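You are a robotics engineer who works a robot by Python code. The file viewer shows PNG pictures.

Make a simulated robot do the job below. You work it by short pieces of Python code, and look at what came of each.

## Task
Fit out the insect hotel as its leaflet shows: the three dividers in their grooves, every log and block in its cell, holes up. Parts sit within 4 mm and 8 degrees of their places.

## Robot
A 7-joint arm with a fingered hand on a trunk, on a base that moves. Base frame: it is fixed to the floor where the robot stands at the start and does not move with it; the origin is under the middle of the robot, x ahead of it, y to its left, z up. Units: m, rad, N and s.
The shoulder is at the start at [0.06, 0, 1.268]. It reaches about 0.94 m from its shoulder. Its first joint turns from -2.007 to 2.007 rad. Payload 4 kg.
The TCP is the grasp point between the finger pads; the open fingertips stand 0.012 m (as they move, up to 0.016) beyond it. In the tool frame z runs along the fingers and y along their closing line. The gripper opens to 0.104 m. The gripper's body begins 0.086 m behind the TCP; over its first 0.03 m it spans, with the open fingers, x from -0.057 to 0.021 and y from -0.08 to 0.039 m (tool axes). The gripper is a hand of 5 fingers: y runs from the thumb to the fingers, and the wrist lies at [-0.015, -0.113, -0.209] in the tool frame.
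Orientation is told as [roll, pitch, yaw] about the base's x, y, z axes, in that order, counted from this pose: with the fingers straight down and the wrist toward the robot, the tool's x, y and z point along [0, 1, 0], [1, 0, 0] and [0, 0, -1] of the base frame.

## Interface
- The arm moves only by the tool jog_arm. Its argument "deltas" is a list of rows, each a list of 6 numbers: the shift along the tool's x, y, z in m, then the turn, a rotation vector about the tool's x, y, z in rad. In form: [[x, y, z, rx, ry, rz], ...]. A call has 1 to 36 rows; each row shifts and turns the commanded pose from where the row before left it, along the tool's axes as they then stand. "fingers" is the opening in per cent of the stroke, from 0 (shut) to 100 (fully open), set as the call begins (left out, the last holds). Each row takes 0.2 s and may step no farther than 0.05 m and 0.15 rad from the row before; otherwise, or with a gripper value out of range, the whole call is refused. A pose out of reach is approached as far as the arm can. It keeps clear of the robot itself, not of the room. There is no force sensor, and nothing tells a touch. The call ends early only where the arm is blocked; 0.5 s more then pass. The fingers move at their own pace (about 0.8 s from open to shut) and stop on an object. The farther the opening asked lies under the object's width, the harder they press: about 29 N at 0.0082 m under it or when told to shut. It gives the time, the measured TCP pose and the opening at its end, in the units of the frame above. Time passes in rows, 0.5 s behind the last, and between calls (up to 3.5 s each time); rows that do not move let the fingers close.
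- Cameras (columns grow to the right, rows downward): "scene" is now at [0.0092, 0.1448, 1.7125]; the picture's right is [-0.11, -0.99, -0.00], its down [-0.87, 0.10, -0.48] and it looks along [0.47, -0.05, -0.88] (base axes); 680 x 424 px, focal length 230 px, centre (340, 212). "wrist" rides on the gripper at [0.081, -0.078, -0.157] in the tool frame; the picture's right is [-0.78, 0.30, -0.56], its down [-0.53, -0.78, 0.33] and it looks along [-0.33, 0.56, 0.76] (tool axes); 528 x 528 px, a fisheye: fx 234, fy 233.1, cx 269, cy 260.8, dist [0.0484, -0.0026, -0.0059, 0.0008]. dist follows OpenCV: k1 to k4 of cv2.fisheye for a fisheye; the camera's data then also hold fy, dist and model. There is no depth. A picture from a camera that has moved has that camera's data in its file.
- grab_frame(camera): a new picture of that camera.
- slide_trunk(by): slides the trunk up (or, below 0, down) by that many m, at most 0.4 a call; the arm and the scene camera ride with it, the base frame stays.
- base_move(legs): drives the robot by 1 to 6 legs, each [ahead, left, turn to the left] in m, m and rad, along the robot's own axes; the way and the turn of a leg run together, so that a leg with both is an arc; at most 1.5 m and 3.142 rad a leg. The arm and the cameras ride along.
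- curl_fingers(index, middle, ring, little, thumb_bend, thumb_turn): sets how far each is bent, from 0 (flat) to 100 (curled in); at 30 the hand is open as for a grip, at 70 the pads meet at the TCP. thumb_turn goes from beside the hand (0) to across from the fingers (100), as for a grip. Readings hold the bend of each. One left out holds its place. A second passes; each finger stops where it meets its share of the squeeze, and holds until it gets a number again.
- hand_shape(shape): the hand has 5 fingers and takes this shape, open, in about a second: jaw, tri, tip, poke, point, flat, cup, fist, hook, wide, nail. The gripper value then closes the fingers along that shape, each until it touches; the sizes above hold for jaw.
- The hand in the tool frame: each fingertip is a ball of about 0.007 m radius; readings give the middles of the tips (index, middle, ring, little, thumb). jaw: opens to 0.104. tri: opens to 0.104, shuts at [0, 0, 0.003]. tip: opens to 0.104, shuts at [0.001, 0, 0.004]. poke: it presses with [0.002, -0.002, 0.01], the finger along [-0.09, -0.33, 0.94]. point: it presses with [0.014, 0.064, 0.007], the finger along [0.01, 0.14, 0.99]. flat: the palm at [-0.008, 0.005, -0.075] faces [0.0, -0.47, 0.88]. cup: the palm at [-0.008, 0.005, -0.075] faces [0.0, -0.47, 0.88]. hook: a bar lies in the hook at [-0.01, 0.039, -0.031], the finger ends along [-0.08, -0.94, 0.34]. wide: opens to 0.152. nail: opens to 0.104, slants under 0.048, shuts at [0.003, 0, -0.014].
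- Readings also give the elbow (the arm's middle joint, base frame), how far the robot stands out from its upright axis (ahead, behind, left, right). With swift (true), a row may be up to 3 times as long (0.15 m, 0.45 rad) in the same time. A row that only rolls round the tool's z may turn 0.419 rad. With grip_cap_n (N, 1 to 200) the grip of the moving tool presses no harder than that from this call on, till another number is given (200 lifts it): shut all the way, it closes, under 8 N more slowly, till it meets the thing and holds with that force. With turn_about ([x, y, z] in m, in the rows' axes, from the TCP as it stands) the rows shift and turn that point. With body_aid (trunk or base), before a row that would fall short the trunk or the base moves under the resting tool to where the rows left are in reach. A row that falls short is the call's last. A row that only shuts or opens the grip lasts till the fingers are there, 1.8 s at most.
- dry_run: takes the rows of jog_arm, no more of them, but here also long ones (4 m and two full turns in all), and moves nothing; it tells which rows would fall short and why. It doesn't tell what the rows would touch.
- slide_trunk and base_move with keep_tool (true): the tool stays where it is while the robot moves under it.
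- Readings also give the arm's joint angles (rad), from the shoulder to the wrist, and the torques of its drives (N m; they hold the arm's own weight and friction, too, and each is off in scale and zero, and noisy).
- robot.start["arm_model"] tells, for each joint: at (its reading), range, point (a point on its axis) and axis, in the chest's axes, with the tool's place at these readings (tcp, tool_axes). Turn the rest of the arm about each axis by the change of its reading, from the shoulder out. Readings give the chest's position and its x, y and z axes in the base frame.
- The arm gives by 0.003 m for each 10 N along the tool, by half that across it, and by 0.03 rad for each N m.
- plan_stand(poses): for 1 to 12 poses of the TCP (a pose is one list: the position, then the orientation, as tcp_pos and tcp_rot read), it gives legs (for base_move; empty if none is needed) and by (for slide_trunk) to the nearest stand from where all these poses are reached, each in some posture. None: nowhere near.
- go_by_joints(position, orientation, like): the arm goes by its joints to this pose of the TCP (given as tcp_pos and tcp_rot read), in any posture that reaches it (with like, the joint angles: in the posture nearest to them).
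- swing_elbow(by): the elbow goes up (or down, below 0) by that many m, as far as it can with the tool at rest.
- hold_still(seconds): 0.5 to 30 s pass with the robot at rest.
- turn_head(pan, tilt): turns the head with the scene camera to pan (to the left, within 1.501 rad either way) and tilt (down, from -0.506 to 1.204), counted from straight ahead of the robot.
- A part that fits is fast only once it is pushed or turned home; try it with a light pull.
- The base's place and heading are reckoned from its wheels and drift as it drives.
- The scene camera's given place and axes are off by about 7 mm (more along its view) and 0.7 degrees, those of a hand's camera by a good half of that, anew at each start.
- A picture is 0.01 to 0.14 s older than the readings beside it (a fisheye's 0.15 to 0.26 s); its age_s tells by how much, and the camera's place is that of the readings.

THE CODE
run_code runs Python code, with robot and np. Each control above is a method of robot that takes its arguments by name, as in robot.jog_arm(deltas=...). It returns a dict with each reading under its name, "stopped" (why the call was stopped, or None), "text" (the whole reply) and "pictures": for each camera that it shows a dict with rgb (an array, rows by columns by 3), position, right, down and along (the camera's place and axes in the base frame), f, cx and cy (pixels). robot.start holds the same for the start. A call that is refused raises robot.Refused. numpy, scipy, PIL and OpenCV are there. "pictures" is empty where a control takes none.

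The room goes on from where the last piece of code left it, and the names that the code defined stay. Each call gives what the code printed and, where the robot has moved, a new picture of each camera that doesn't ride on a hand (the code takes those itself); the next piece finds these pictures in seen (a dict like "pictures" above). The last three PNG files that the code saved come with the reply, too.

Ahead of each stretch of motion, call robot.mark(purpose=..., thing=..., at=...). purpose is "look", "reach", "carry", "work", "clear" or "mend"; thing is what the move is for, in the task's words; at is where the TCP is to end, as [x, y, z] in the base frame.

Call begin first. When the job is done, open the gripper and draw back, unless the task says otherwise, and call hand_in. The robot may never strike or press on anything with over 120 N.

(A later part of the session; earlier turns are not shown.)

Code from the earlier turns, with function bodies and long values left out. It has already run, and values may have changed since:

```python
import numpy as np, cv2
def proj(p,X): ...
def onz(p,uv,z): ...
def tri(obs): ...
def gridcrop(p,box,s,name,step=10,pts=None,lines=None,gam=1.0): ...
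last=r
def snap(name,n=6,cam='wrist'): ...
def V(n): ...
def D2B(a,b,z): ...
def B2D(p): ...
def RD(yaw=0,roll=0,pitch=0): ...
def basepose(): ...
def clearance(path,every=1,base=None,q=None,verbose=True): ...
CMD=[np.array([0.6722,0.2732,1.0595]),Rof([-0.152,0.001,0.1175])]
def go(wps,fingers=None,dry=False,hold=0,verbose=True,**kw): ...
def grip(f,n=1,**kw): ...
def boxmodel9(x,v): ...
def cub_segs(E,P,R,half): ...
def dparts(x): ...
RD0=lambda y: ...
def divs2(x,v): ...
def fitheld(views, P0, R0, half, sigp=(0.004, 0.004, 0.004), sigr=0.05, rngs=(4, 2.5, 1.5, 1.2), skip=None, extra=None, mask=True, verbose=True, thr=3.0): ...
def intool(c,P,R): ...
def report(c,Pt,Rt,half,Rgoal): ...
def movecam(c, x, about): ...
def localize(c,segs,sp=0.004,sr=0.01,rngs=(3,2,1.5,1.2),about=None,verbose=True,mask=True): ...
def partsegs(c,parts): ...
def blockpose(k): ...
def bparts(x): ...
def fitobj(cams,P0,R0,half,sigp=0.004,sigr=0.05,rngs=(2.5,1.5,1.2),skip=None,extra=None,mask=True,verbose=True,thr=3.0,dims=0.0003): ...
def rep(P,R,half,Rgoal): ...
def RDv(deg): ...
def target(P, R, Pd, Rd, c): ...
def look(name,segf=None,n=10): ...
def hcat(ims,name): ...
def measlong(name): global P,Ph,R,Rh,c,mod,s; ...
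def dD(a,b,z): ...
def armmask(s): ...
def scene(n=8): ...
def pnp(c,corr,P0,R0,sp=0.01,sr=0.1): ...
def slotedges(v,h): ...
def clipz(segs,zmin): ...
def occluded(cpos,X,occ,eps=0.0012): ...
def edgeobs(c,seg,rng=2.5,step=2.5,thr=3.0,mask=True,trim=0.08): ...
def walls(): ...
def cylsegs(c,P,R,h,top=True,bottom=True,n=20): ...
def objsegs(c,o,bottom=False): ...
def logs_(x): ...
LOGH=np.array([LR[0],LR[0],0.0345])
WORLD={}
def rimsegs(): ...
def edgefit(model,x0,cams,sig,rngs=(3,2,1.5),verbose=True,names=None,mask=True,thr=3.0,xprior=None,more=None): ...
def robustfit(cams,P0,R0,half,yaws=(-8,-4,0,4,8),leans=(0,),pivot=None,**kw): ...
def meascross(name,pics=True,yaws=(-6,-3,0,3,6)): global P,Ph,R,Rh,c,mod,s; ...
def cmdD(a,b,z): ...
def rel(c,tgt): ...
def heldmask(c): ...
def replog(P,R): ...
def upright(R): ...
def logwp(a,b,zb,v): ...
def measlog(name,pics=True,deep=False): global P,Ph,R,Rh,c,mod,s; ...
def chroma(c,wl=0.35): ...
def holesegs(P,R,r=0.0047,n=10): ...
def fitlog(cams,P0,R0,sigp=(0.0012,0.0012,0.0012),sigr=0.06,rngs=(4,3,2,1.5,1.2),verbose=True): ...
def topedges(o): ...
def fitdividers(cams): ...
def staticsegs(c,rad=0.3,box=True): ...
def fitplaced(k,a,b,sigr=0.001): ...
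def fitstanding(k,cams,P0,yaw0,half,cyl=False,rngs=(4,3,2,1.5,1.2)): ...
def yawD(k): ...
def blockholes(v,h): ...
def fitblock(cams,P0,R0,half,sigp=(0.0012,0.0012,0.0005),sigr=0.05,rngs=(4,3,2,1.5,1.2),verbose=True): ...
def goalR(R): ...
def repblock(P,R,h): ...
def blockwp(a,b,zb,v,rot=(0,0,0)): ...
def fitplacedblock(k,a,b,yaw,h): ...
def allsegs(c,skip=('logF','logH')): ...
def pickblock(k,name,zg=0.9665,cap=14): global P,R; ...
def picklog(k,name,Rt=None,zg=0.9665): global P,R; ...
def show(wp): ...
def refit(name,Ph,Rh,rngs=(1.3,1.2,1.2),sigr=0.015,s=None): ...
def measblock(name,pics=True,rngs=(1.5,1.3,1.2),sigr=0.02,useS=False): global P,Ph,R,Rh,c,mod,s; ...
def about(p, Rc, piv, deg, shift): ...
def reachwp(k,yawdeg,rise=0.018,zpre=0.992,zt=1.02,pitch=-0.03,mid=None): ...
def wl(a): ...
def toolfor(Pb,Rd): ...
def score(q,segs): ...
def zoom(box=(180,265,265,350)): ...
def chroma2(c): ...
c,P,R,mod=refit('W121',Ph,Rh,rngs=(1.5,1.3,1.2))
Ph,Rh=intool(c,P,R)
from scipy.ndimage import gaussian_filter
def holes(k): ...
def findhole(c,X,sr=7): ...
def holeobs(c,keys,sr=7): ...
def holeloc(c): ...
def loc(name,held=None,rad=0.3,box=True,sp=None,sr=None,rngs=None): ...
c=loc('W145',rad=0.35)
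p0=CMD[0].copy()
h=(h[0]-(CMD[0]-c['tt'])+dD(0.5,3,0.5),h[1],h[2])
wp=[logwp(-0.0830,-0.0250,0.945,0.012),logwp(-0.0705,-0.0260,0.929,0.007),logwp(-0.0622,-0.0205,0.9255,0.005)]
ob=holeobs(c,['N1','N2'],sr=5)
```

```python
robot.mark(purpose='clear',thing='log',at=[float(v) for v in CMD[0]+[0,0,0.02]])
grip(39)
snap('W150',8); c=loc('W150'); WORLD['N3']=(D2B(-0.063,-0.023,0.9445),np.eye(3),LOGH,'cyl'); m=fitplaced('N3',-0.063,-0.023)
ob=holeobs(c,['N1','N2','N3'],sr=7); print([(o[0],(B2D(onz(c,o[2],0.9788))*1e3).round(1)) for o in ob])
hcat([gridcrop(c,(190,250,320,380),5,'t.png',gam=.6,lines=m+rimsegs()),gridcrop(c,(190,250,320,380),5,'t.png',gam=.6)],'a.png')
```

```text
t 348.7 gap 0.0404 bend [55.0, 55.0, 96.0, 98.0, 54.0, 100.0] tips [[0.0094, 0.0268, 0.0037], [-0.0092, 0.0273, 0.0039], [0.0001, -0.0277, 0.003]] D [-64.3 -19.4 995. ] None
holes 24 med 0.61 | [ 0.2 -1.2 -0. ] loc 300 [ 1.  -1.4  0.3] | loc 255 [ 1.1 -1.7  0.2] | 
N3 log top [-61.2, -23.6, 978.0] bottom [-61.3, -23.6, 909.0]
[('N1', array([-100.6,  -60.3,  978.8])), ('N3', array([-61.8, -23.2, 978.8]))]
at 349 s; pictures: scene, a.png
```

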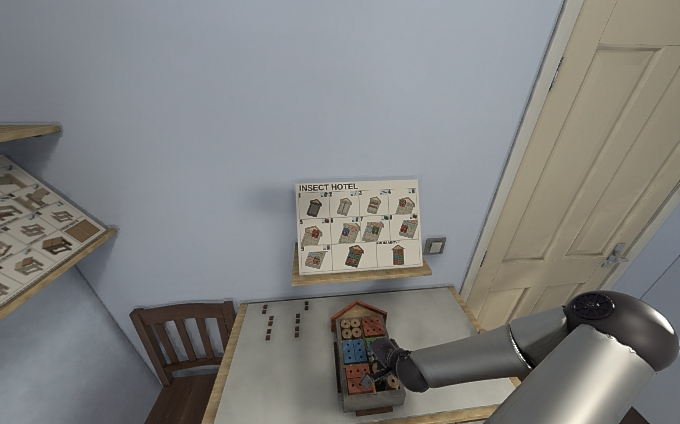

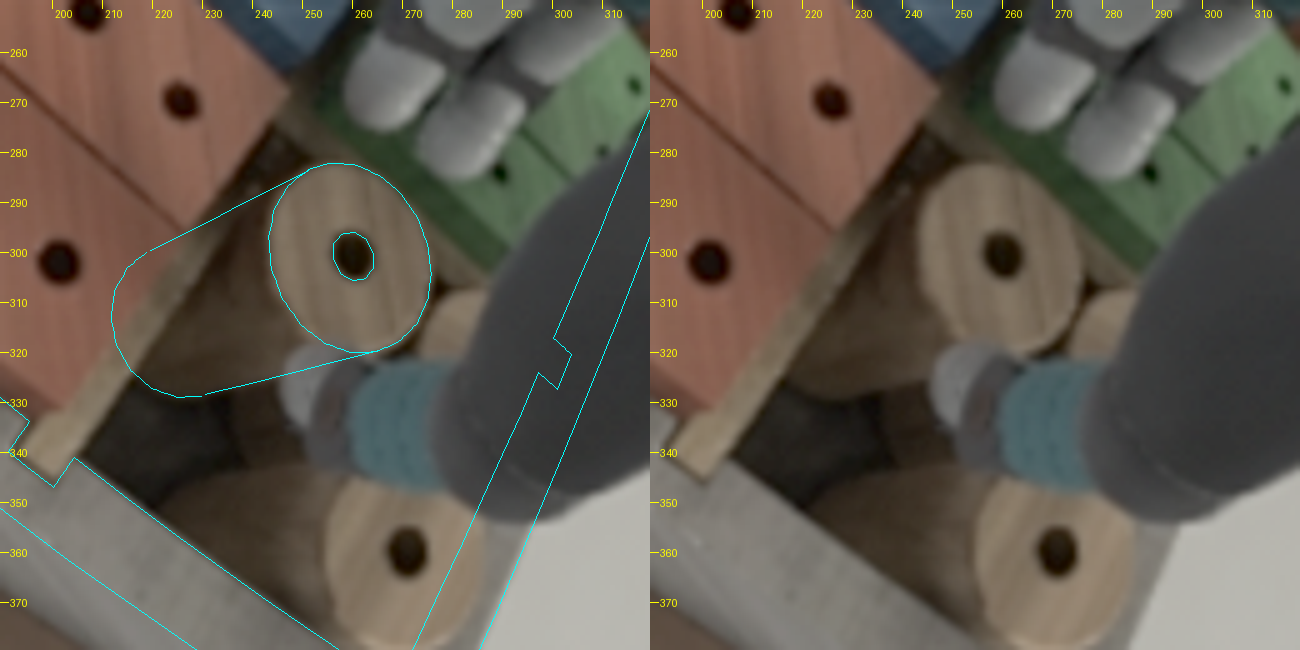

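```python
WORLD['N3']=(D2B(-0.0622,-0.0233,0.9445),np.eye(3),LOGH,'cyl'); WORLD['N2']=(D2B(-0.063,-0.0595,0.9445),np.eye(3),LOGH,'cyl')
wp=reachwp('logH',12,rise=0.018,zpre=0.99,zt=1.014,pitch=-0.025); show(wp)
q=clearance(go(wp,dry=True))
robot.mark(purpose='reach',thing='log',at=[float(v) for v in np.r_[WORLD['logH'][0][:2],0.9665]])
go(wp,fingers=49)
snap('W151',8); c=V('W151'); c['occ']=[]
print((B2D(c['tt'])*1e3).round(1))
gridcrop(c,(150,200,330,380),4,'b.png',gam=.7,lines=objsegs(c,WORLD['logH']))
s=scene(12); s['occ']=walls()+list(WORLD.values())
gridcrop(s,(360,350,420,410),14,'a.png',gam=.7,lines=sum([objsegs(s,WORLD[k]) for k in('N1','N2','N3')],[])+rimsegs())
```

```text
[ -61.7  -18.4 1013.6] [-1.4 -0.5 12. ]
[  17.2 -428.6 1008. ] [-0.   0.3 12. ]
[  19.5 -440.4  990. ] [-0.   0.3 12. ]
14 every row is in reach
{} ik err 0.0 q end [ 1.3   1.21  0.6   1.15  0.14  0.67 -1.43] elbow D [-0.33 -0.31  1.39]
t 352.9 D [  16.3 -440.7  988.9] err mm [-3.2 -0.4 -1.1] deg [-0.06 -0.25 -0.12] gap 0.0506 
 q [1.319, 1.204, 0.62, 1.175, 0.129, 0.656, -1.428] tau [-0.29, -22.74, 4.32, -4.94, 0.57, -0.02, 0.02] elbow [-0.33 -0.31  1.39]
[  16.8 -440.3  989. ]
at 353 s; pictures: scene, b.png, a.png
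```

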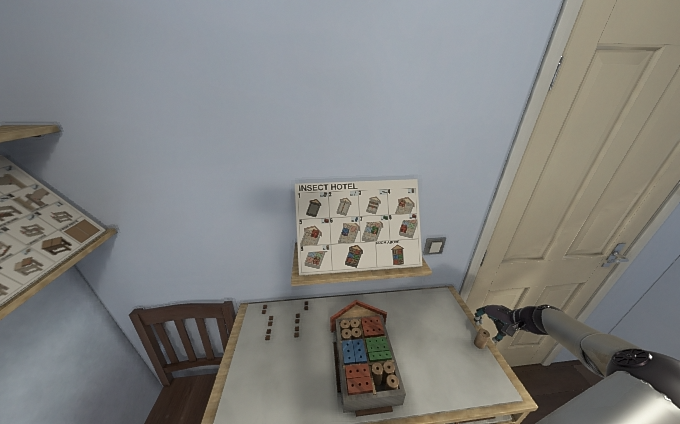

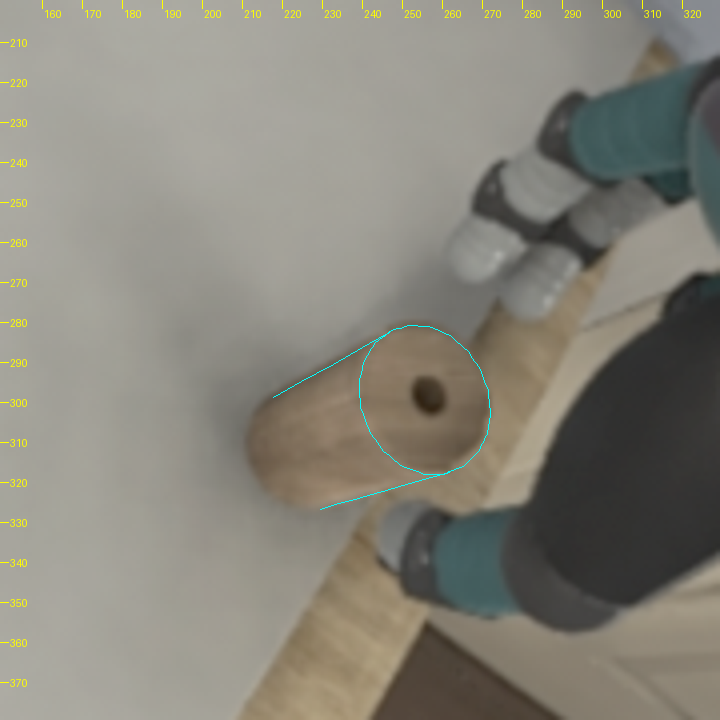

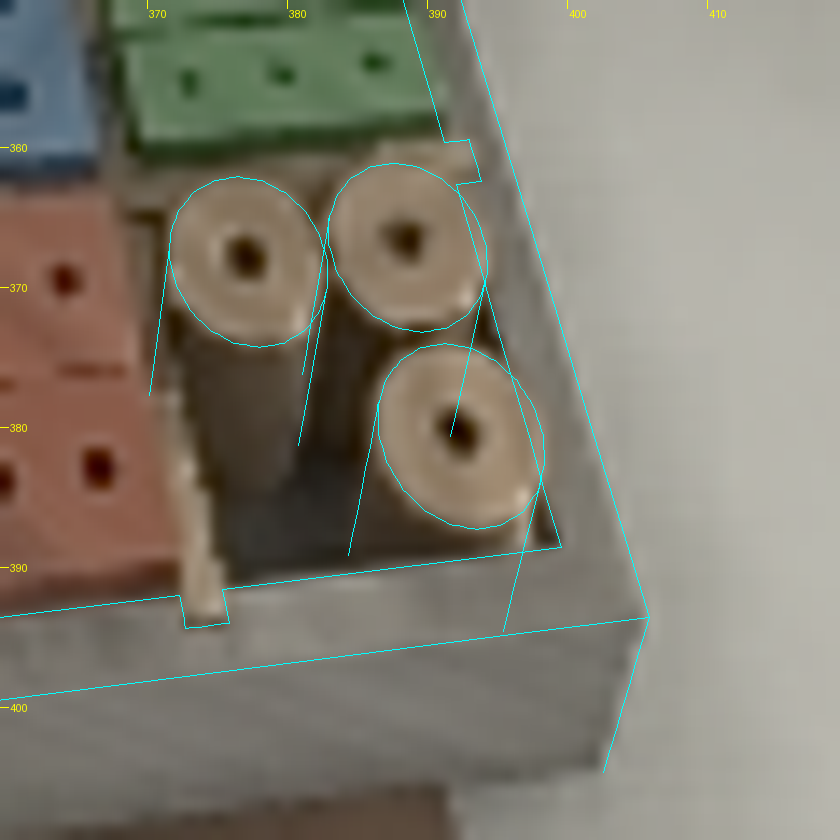

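```python
_loc=loc
def loc(name,*a,**k):
    c=V(name); c['occ']=[]; return c
picklog('logH','W152')
loc=_loc
assert 0.026<last['finger_gap']<0.038 and abs(Ph[0])<0.005
p0=CMD[0].copy()
h=logwp(-0.1005,-0.022,0.986,0.02); h=(h[0]-(CMD[0]-c['tt'])+dD(1.5,1.5,0.5),h[1],h[2])
wp=[(p0+dD(-1,2,18),CMD[1],0.02),(p0+dD(-15,55,70),CMD[1]),(D2B(-0.07,-0.15,1.06),h[1]),(h[0]+dD(5,-35,4),h[1]),h]
show(wp); assert np.linalg.norm(B2D(h[0])-[-0.1,-0.02,1.054])<0.012
q=clearance(go(wp,dry=True))
robot.mark(purpose='carry',thing='log',at=[float(v) for v in D2B(-0.0995,-0.023,0.994)])
go(wp)
measlog('W153')
ob=holeobs(c,['N1','N2','N3'],sr=5); print([(o[0],(B2D(onz(c,o[2],0.9788))*1e3).round(1)) for o in ob])
```

```text
log at [  20.5 -440.   932.9] was [  19.5 -440.4  933. ]
t 355.3 gap 0.0302 bend [59.0, 59.0, 96.0, 97.0, 57.0, 100.0] tips [[0.0094, 0.0215, 0.0038], [-0.0089, 0.0213, 0.0037], [0.002, -0.0237, 0.0032]] D [  19.2 -440.5  967.9] None
a=-2.9(0.2) b=-1.7(0.1) z=-0.1(0.2) ra=7.8(2.3) rb=-29.7(2.6) {'W': (83, 0.27)}
log top [17.5, -441.7, 967.3] bottom [19.6, -441.2, 898.3]
true tool [  19.3 -439.9  967.8] in tool [-0.0013 -0.0021  0.0349]
[  21.6 -437.9  985.4] [-0.   0.3 12. ]
[   7.6 -384.9 1037.4] [-0.   0.3 12. ]
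[ -70. -150. 1060.] [-0.3  2.  12. ]
[ -92.2  -53.7 1059.9] [-0.3  2.  12. ]
[ -97.2  -18.7 1055.9] [-0.3  2.  12. ]
15 every row is in reach
{} ik err 0.0 q end [ 1.22  0.59  1.02  2.51  0.48 -0.29 -1.14] elbow D [-0.35 -0.18  1.56]
t 359.6 D [ -99.1  -18.7 1055. ] err mm [-1.9  0.  -0.9] deg [ 0.01 -0.21 -0.06] gap 0.0292 
 q [1.243, 0.6, 1.037, 2.51, 0.485, -0.298, -1.154] tau [0.13, -8.91, 2.34, -2.55, -0.26, -0.25, -0.04] elbow [-0.35 -0.19  1.56]
holes 23 med 0.46 | [ 0.2 -0.4  0.2] loc 191 [ 0.7 -0.9 -0.8] | loc 163 [ 1.4 -1.  -1.7] | 
a=1.5(0.2) b=0.2(0.1) z=-0.1(0.3) ra=3.6(2.5) rb=25.1(2.7) {'W': (86, 0.46), 'S': (10, 0.49)}
log top [-98.4, -20.4, 1053.0] bottom [-100.0, -20.2, 984.1]
in tool [-0.0011 -0.0014  0.035 ] [-0.012  0.021 -1.   ] tool D [ -98.1  -18.8 1053.5] cmd [ -97.2  -18.7 1055.9] gap 0.0292
[]
at 360 s; pictures: scene, a.png
```

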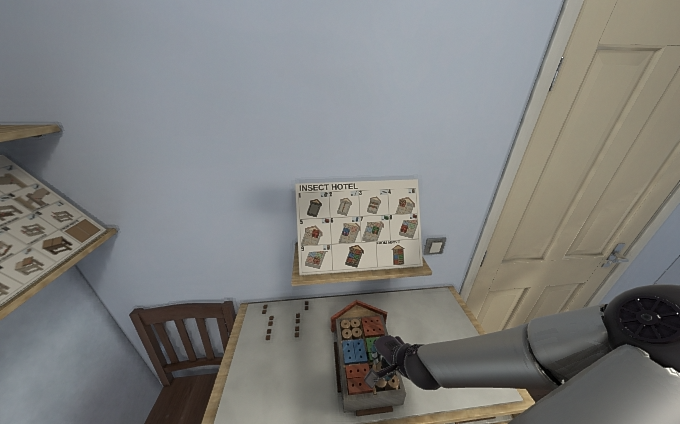

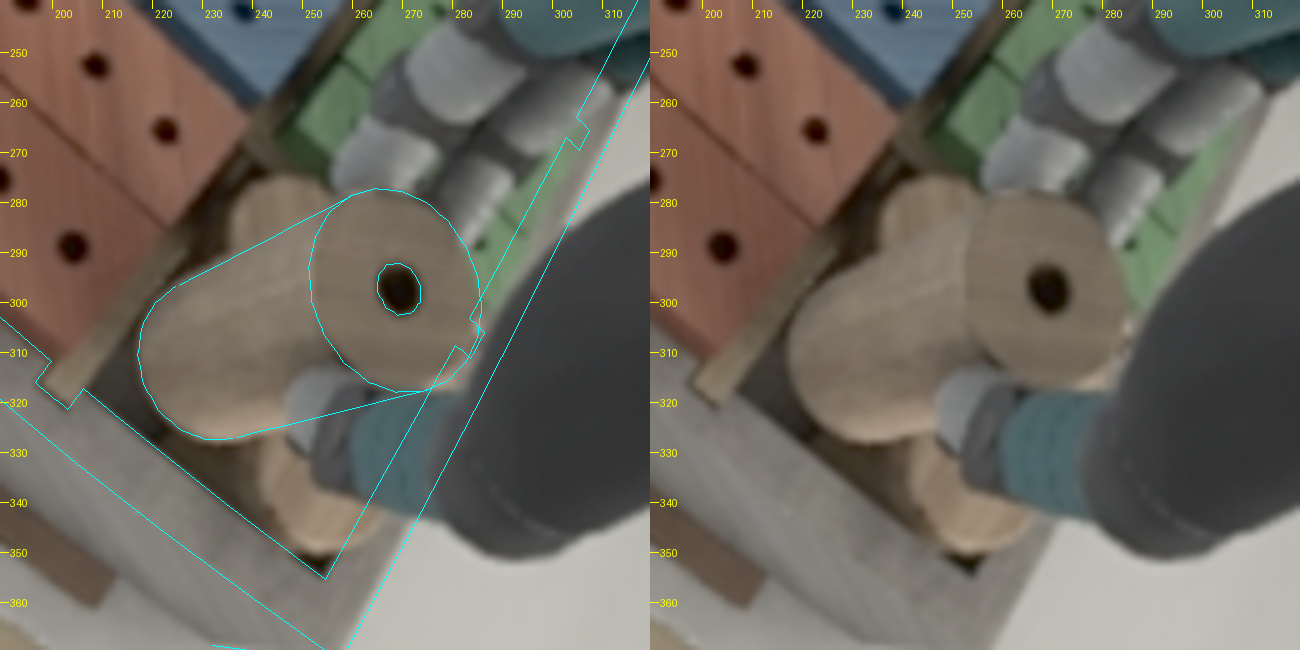

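```python
wp=[logwp(-0.1005,-0.0215,0.9755,0.005),logwp(-0.0998,-0.0240,0.9715,0.003)]
show(wp); go(wp); measlog('W154',pics=False)
hcat([gridcrop(c,(195,275,265,345),9.5,'t.png',gam=.6),gridcrop(c,(195,275,265,345),9.5,'t.png',gam=.6,lines=mod('W')+rimsegs()+topedges(WORLD['long']))],'a.png')
```

```text
[ -99.3  -19.8 1047.4] [-0.6  0.7 12. ]
[ -98.6  -22.3 1043.4] [-0.6  0.7 12. ]
t 360.8 D [-100.5  -23.1 1043.5] err mm [-1.9 -0.7  0.1] deg [ 0.04 -0.31 -0.12] gap 0.0292 
 q [1.26, 0.688, 1.019, 2.524, 0.414, -0.379, -1.168] tau [0.66, -9.58, 2.64, -2.07, -0.3, -0.42, -0.06] elbow [-0.35 -0.21  1.54]
holes 22 med 0.37 | [0.2 0.1 0. ] loc 212 [ 0.3 -0.  -0.4] | loc 158 [ 1.   0.5 -1.6] | 
a=0.0(0.2) b=-0.1(0.1) z=-0.0(0.3) ra=10.3(2.7) rb=1.5(2.8) {'W': (86, 0.4), 'S': (12, 0.33)}
log top [-100.4, -24.4, 1042.7] bottom [-100.7, -23.7, 973.7]
in tool [-0.0008 -0.0013  0.035 ] [-0.022  0.021 -1.   ] tool D [-100.2  -22.8 1043.2] cmd [ -98.6  -22.3 1043.4] gap 0.0292
at 361 s; pictures: scene, a.png
```

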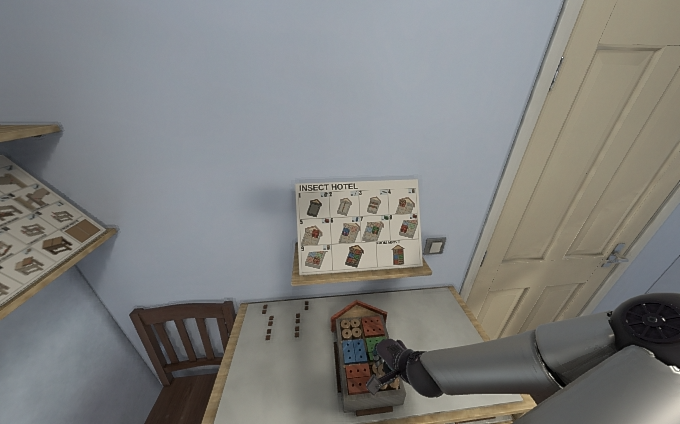

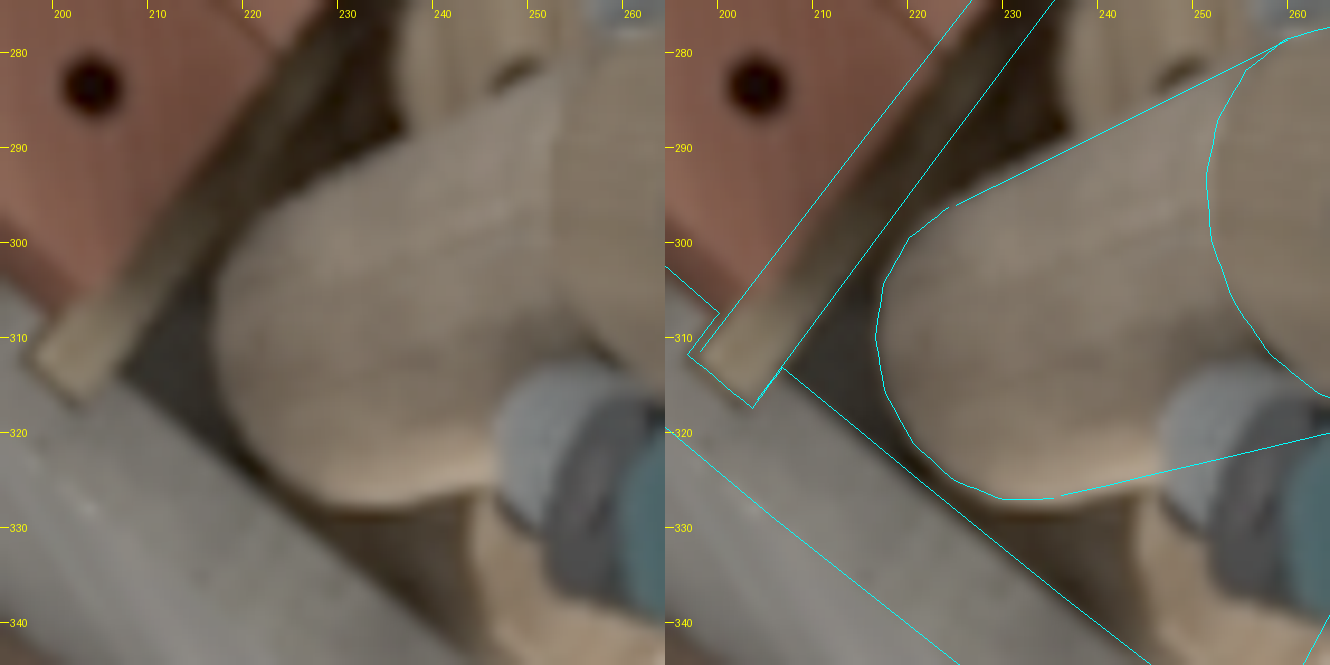

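```python
go([(CMD[0]+dD(2.6,0,-2.5),CMD[1],0.003)]); measlog('W155',pics=False)
hcat([gridcrop(c,(195,275,265,345),9.5,'t.png',gam=.6),gridcrop(c,(195,275,265,345),9.5,'t.png',gam=.6,lines=mod('W')+rimsegs()+topedges(WORLD['long']))],'a.png')
```

```text
t 361.5 D [ -97.9  -23.4 1040.7] err mm [-1.8 -1.  -0.2] deg [ 0.14 -0.23 -0.12] gap 0.0298 
 q [1.246, 0.702, 1.005, 2.515, 0.41, -0.384, -1.169] tau [-0.27, -9.81, 2.74, -2.43, -0.19, -0.45, -0.05] elbow [-0.35 -0.21  1.54]
holes 24 med 0.39 | [-0.2 -0.9 -0.5] loc 220 [ 0.7 -0.9 -1.9] | loc 161 [ 1.4 -0.5 -2.9] | 
a=-0.0(0.2) b=-0.2(0.1) z=0.1(0.3) ra=20.3(2.6) rb=-2.0(2.7) {'W': (88, 0.38), 'S': (11, 0.42)}
log top [-97.5, -25.8, 1039.0] bottom [-97.9, -23.7, 970.0]
in tool [-0.0004 -0.0012  0.0349] [-0.042  0.015 -0.999] tool D [ -97.2  -23.9 1039.4] cmd [ -96.   -22.3 1040.9] gap 0.0298
at 362 s; pictures: scene, a.png
```

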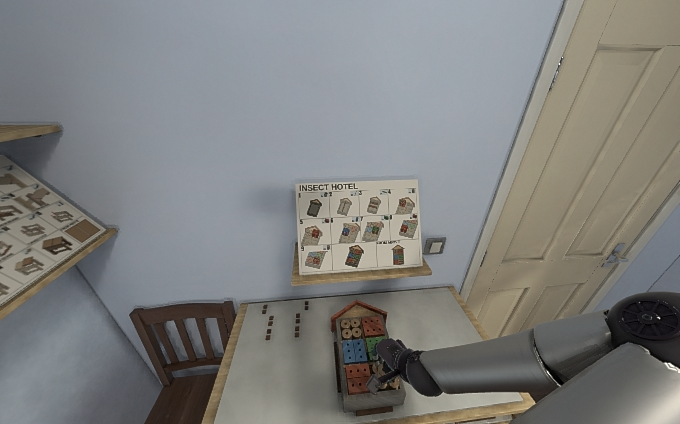

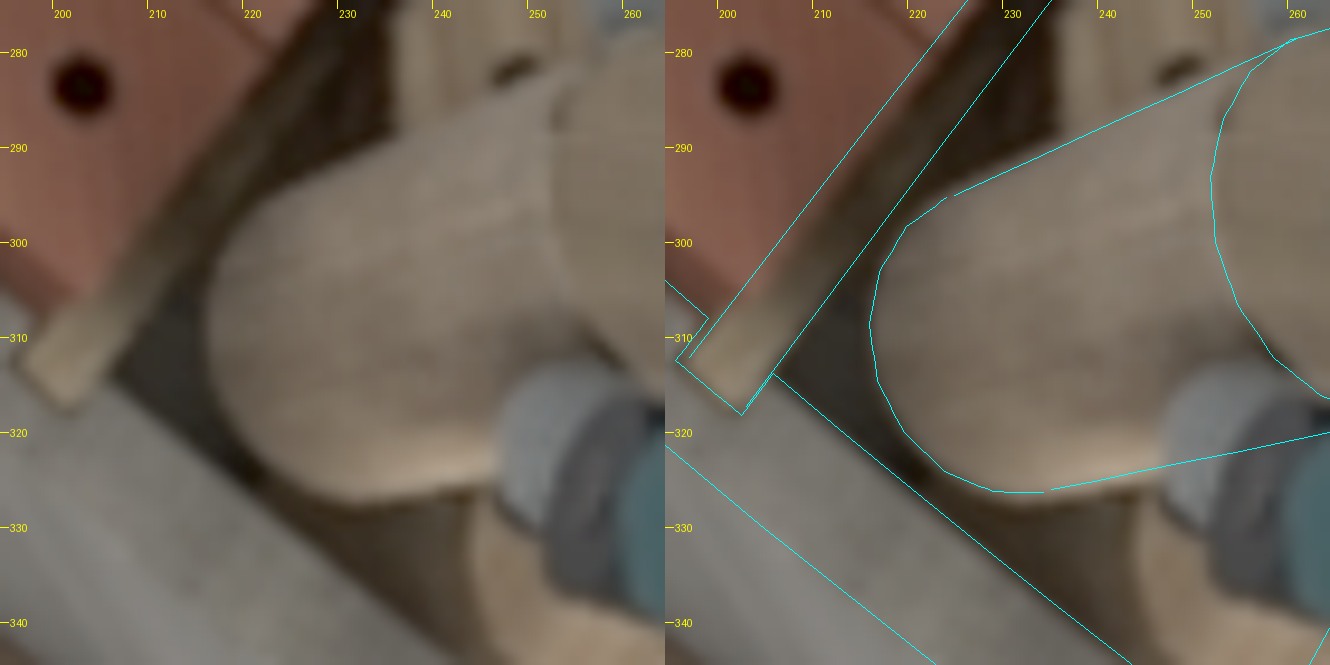

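```python
p0=CMD[0].copy(); R0=CMD[1]
wp=[(p0+dD(0,0.2,-8),R0,0.004),(p0+dD(-1.2,2.4,-22),R0,0.007),(p0+dD(-1.5,2.8,-45.3),R0,0.009)]
go(wp); measlog('W156',deep=True)
```

```text
t 363.5 D [-99.9 -20.8 995.1] err mm [-2.4 -1.3 -0.5] deg [ 0.04 -0.31 -0.23] gap 0.0299 
 q [1.171, 0.934, 0.885, 2.496, 0.305, -0.567, -1.22] tau [-0.25, -11.63, 3.25, -0.14, -0.47, -0.38, -0.04] elbow [-0.31 -0.25  1.48]
holes 23 med 0.39 | [ 0.7 -0.5  1.5] loc 209 [ 1.3 -0.9  1.8] | loc 170 [ 1.  -0.7  1.2] | 
a=-0.0(0.1) b=-0.1(0.1) z=0.0(0.1) ra=4.0(3.6) rb=1.8(3.7) {'W': (63, 0.28)}
log top [-99.0, -23.4, 996.7] bottom [-99.3, -20.6, 927.7]
in tool [-0.0003 -0.0012  0.0349] [-0.046  0.015 -0.999] tool D [-98.7 -21.4 997.1] cmd [-97.5 -19.5 995.6] gap 0.0299
at 364 s; pictures: scene, a.png
```

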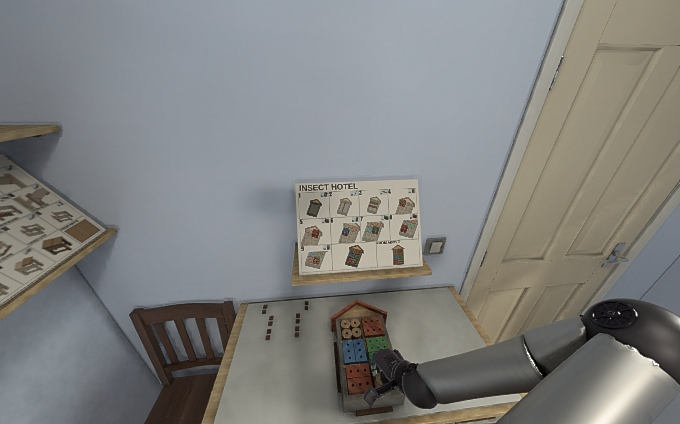

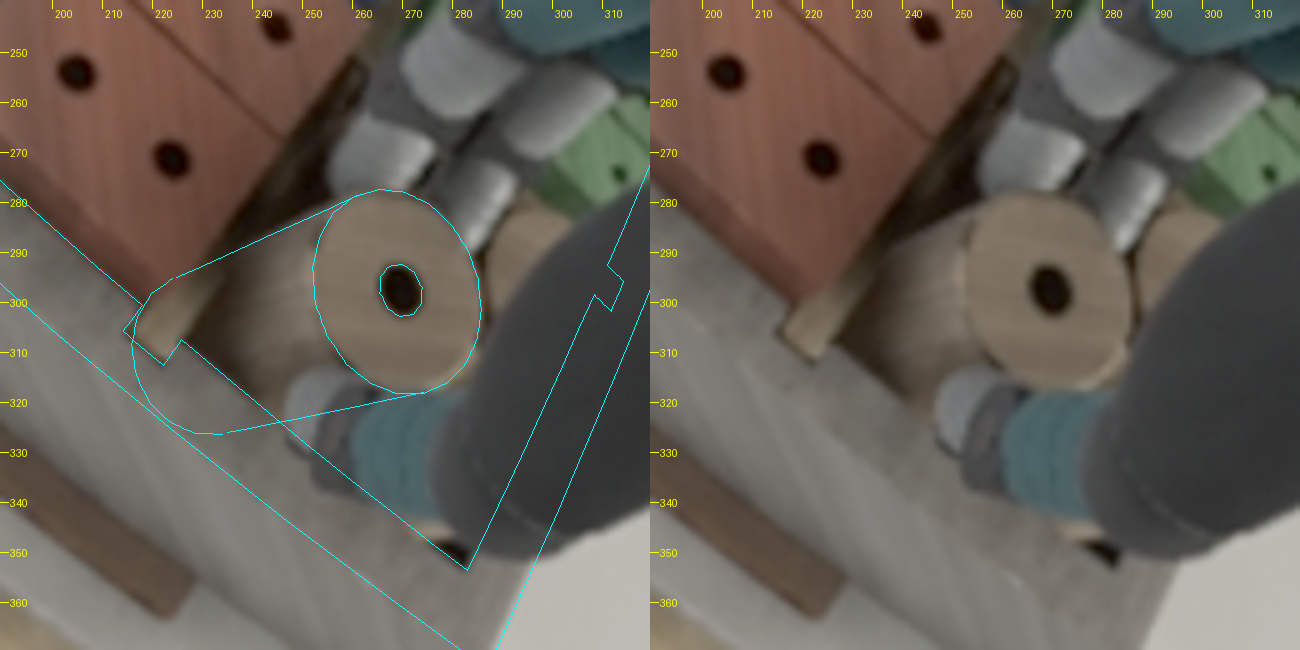

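```python
robot.mark(purpose='clear',thing='log',at=[float(v) for v in D2B(-0.07,-0.2,1.11)])
grip(40)
snap('W157',8); c=loc('W157'); WORLD['N4']=(D2B(-0.0995,-0.023,0.9445),np.eye(3),LOGH,'cyl'); m=fitplaced('N4',-0.0995,-0.023)
hcat([gridcrop(c,(190,240,320,370),5,'t.png',gam=.6,lines=m+rimsegs()),gridcrop(c,(190,240,320,370),5,'t.png',gam=.6)],'a.png')
```

```text
t 365.0 gap 0.0418 bend [55.0, 54.0, 96.0, 97.0, 54.0, 100.0] tips [[0.009, 0.0274, 0.0041], [-0.0086, 0.027, 0.0041], [0.0001, -0.0286, 0.0029]] D [-100.1  -20.6  995.2] None
holes 19 med 0.45 | [ 0.7 -0.3 -0.1] loc 204 [ 1.3 -0.8  0.1] | loc 181 [ 1.3 -1.2  0.2] | 
N4 log top [-99.4, -22.7, 978.4] bottom [-99.5, -22.8, 909.4]
at 365 s; pictures: scene, a.png
```

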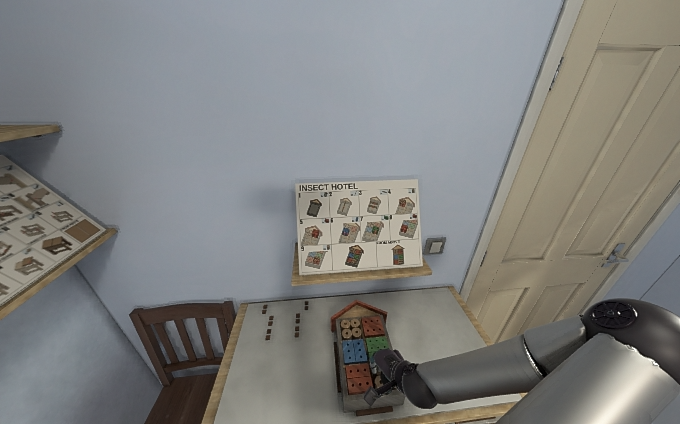

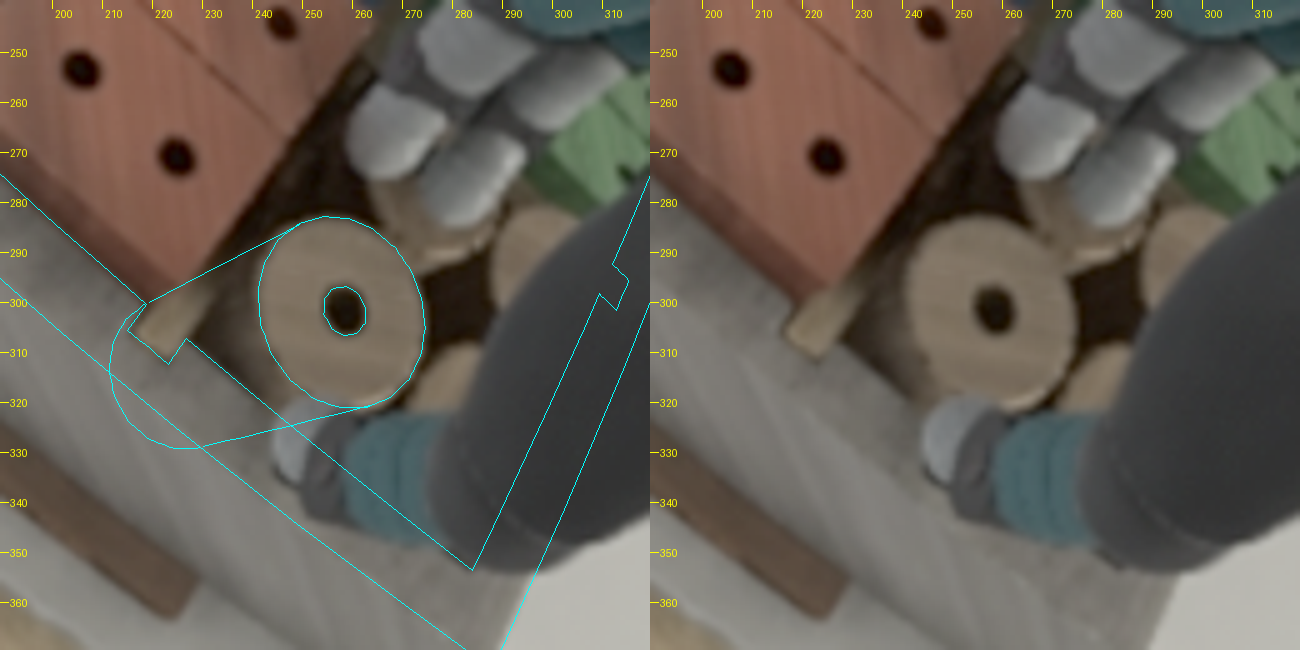

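```python
go([(CMD[0]+dD(0,-5,24),CMD[1],0.02)],verbose=False)
wp=[(D2B(-0.085,-0.11,1.075),RD(np.radians(20),0,-0.03)),(D2B(-0.06,-0.22,1.11),RD(np.radians(30),0,-0.03))]
clearance(go(wp,dry=True)); go(wp,fingers=100)
snap('W158',12); c=loc('W158')
gridcrop(c,(60,130,280,380),4.2,'a.png',gam=.7)
s=scene(16); gridcrop(s,(320,290,420,424),7.5,'b.png',gam=.7)
```

```text
7 every row is in reach
{} ik err 0.0 q end [ 1.62  0.73  0.99  1.93  0.11  0.58 -1.44] elbow D [-0.43 -0.23  1.53]
t 367.9 D [ -63.9 -220.  1109.2] err mm [-3.9  0.  -0.8] deg [ 0.14 -0.25 -0.24] gap 0.0978 
 q [1.648, 0.742, 1.014, 1.944, 0.096, 0.578, -1.429] tau [-0.39, -12.82, 4.15, -4.29, 0.47, 0.0, 0.02] elbow [-0.43 -0.23  1.52]
holes 24 med 0.29 | [-1.  -1.4  0.3] loc 301 [ 0.1 -1.8 -0.1] | loc 262 [ 0.1 -2.  -1.9] |
at 370 s; pictures: scene, a.png, b.png
```

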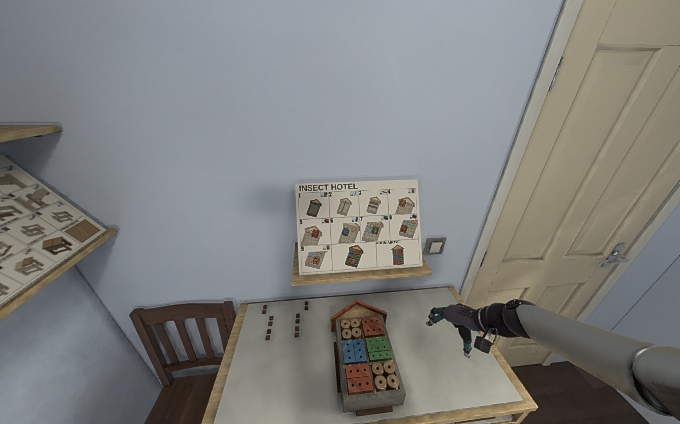

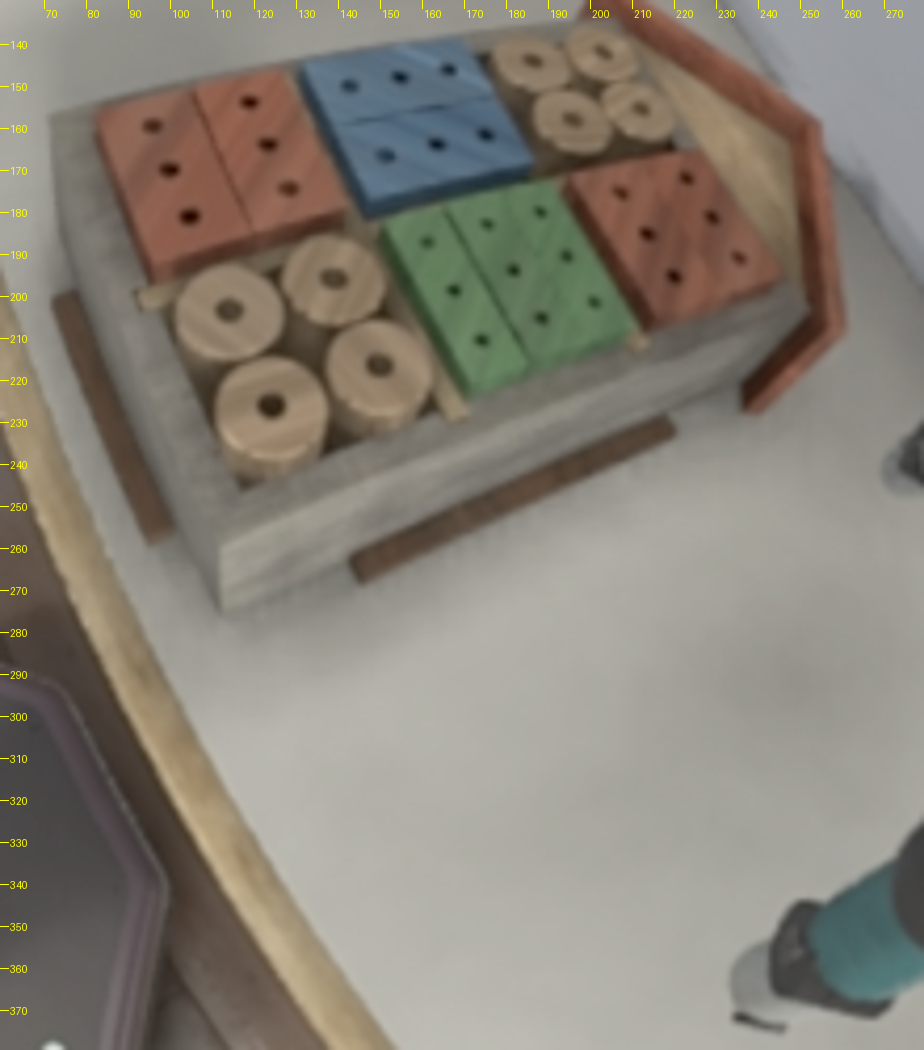

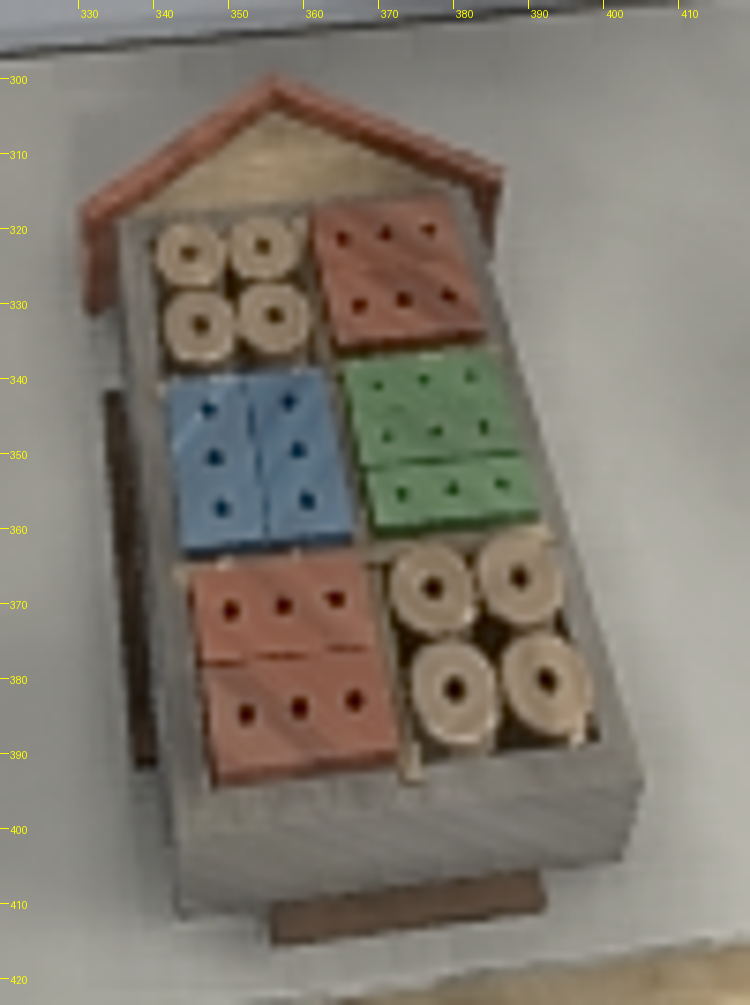

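```python
nom={'L1':(100,59),'L2':(100,22.5),'L3':(63.3,22.5),'L4':(63.3,59),'R1':(100,-41),'R2':(63.3,-41),'B1':(0,59.2),'B2':(0,22.4),'G1':(24.5,-41),'G2':(0,-41),'G3':(-24.5,-41),'R3':(-63.3,41),'R4':(-100,41),'N1':(-100,-59),'N2':(-63.3,-59),'N3':(-63.3,-22.5),'N4':(-100,-22.5)}
def fh(s,X):
    uv=proj(s,X)[0]; u0,v0=int(round(uv[0])),int(round(uv[1])); g=np.log(s['rgb'].astype(float).mean(2)+6)[v0-8:v0+9,u0-8:u0+9]
    dg=gaussian_filter(g,0.7)-gaussian_filter(g,1.8); sub=dg[6:11,6:11]; j,i=np.unravel_index(sub[1:4,1:4].argmin(),(3,3)); j+=1;i+=1
    f=lambda a,b,c_:0.5*(a-c_)/(a-2*b+c_)
    return np.array([u0-2+i+f(*sub[j,i-1:i+2]),v0-2+j+f(*sub[j-1:j+2,i])])
for k,(a,b) in nom.items():
    T=[];Wp=[]
    for X in holes(k):
        uw=findhole(c,X,4)
        if uw is None: continue
        T.append(B2D(tri([(c,uw),(s,fh(s,X))])[0])*1e3); Wp.append(B2D(onz(c,uw,0.9788))*1e3)
    T=np.array(T); Wp=np.array(Wp); m=Wp.mean(0)
    y='' if len(T)<3 else 'yaw %.1f'%((np.degrees(np.arctan2(*(Wp[2]-Wp[0])[1::-1]))+45)%90-45)
    print(k,len(T),'off a,b',(m[:2]-[a,b]).round(1),'top z',T.mean(0)[2].round(1),y)
gridcrop(s,(295,178,430,275),9,'a.png',gam=1)
```

```text
L1 1 off a,b [ 1.2 -0.5] top z 979.2 
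L2 1 off a,b [ 1.1 -0.1] top z 980.0 
L3 1 off a,b [ 1.  -0.2] top z 979.3 
L4 1 off a,b [ 0.  -0.7] top z 979.6 
R1 3 off a,b [0.8 0.2] top z 978.8 yaw -0.1
R2 3 off a,b [ 1.8 -0.2] top z 978.9 yaw -0.8
B1 3 off a,b [0.7 0.9] top z 979.3 yaw -0.2
B2 3 off a,b [0.4 0. ] top z 978.8 yaw 0.7
G1 3 off a,b [ 0.6 -0.3] top z 978.9 yaw -0.6
G2 3 off a,b [1.7 0.2] top z 979.0 yaw -0.6
G3 3 off a,b [ 0.7 -0.7] top z 979.0 yaw -0.3
R3 3 off a,b [ 1.4 -1. ] top z 979.2 yaw -0.2
R4 3 off a,b [ 0.8 -1.2] top z 979.3 yaw 0.1
N1 1 off a,b [-0.7 -1.2] top z 978.9 
N2 1 off a,b [ 1.2 -1.1] top z 979.7 
N3 1 off a,b [ 1.6 -1. ] top z 978.7 
N4 1 off a,b [ 0.  -0.1] top z 979.2
at 370 s; pictures: a.png
```

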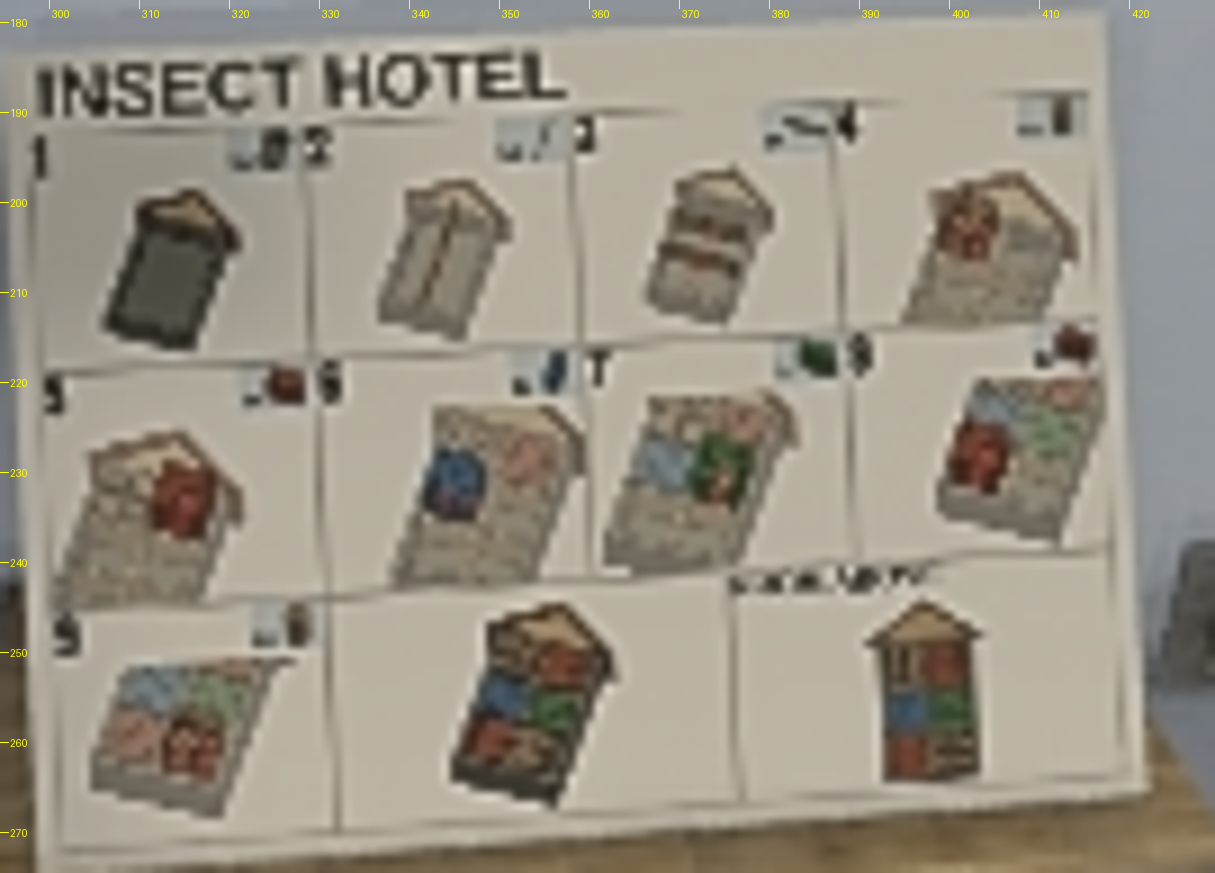

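Request:
hand_in()

```text
Handed in.
```

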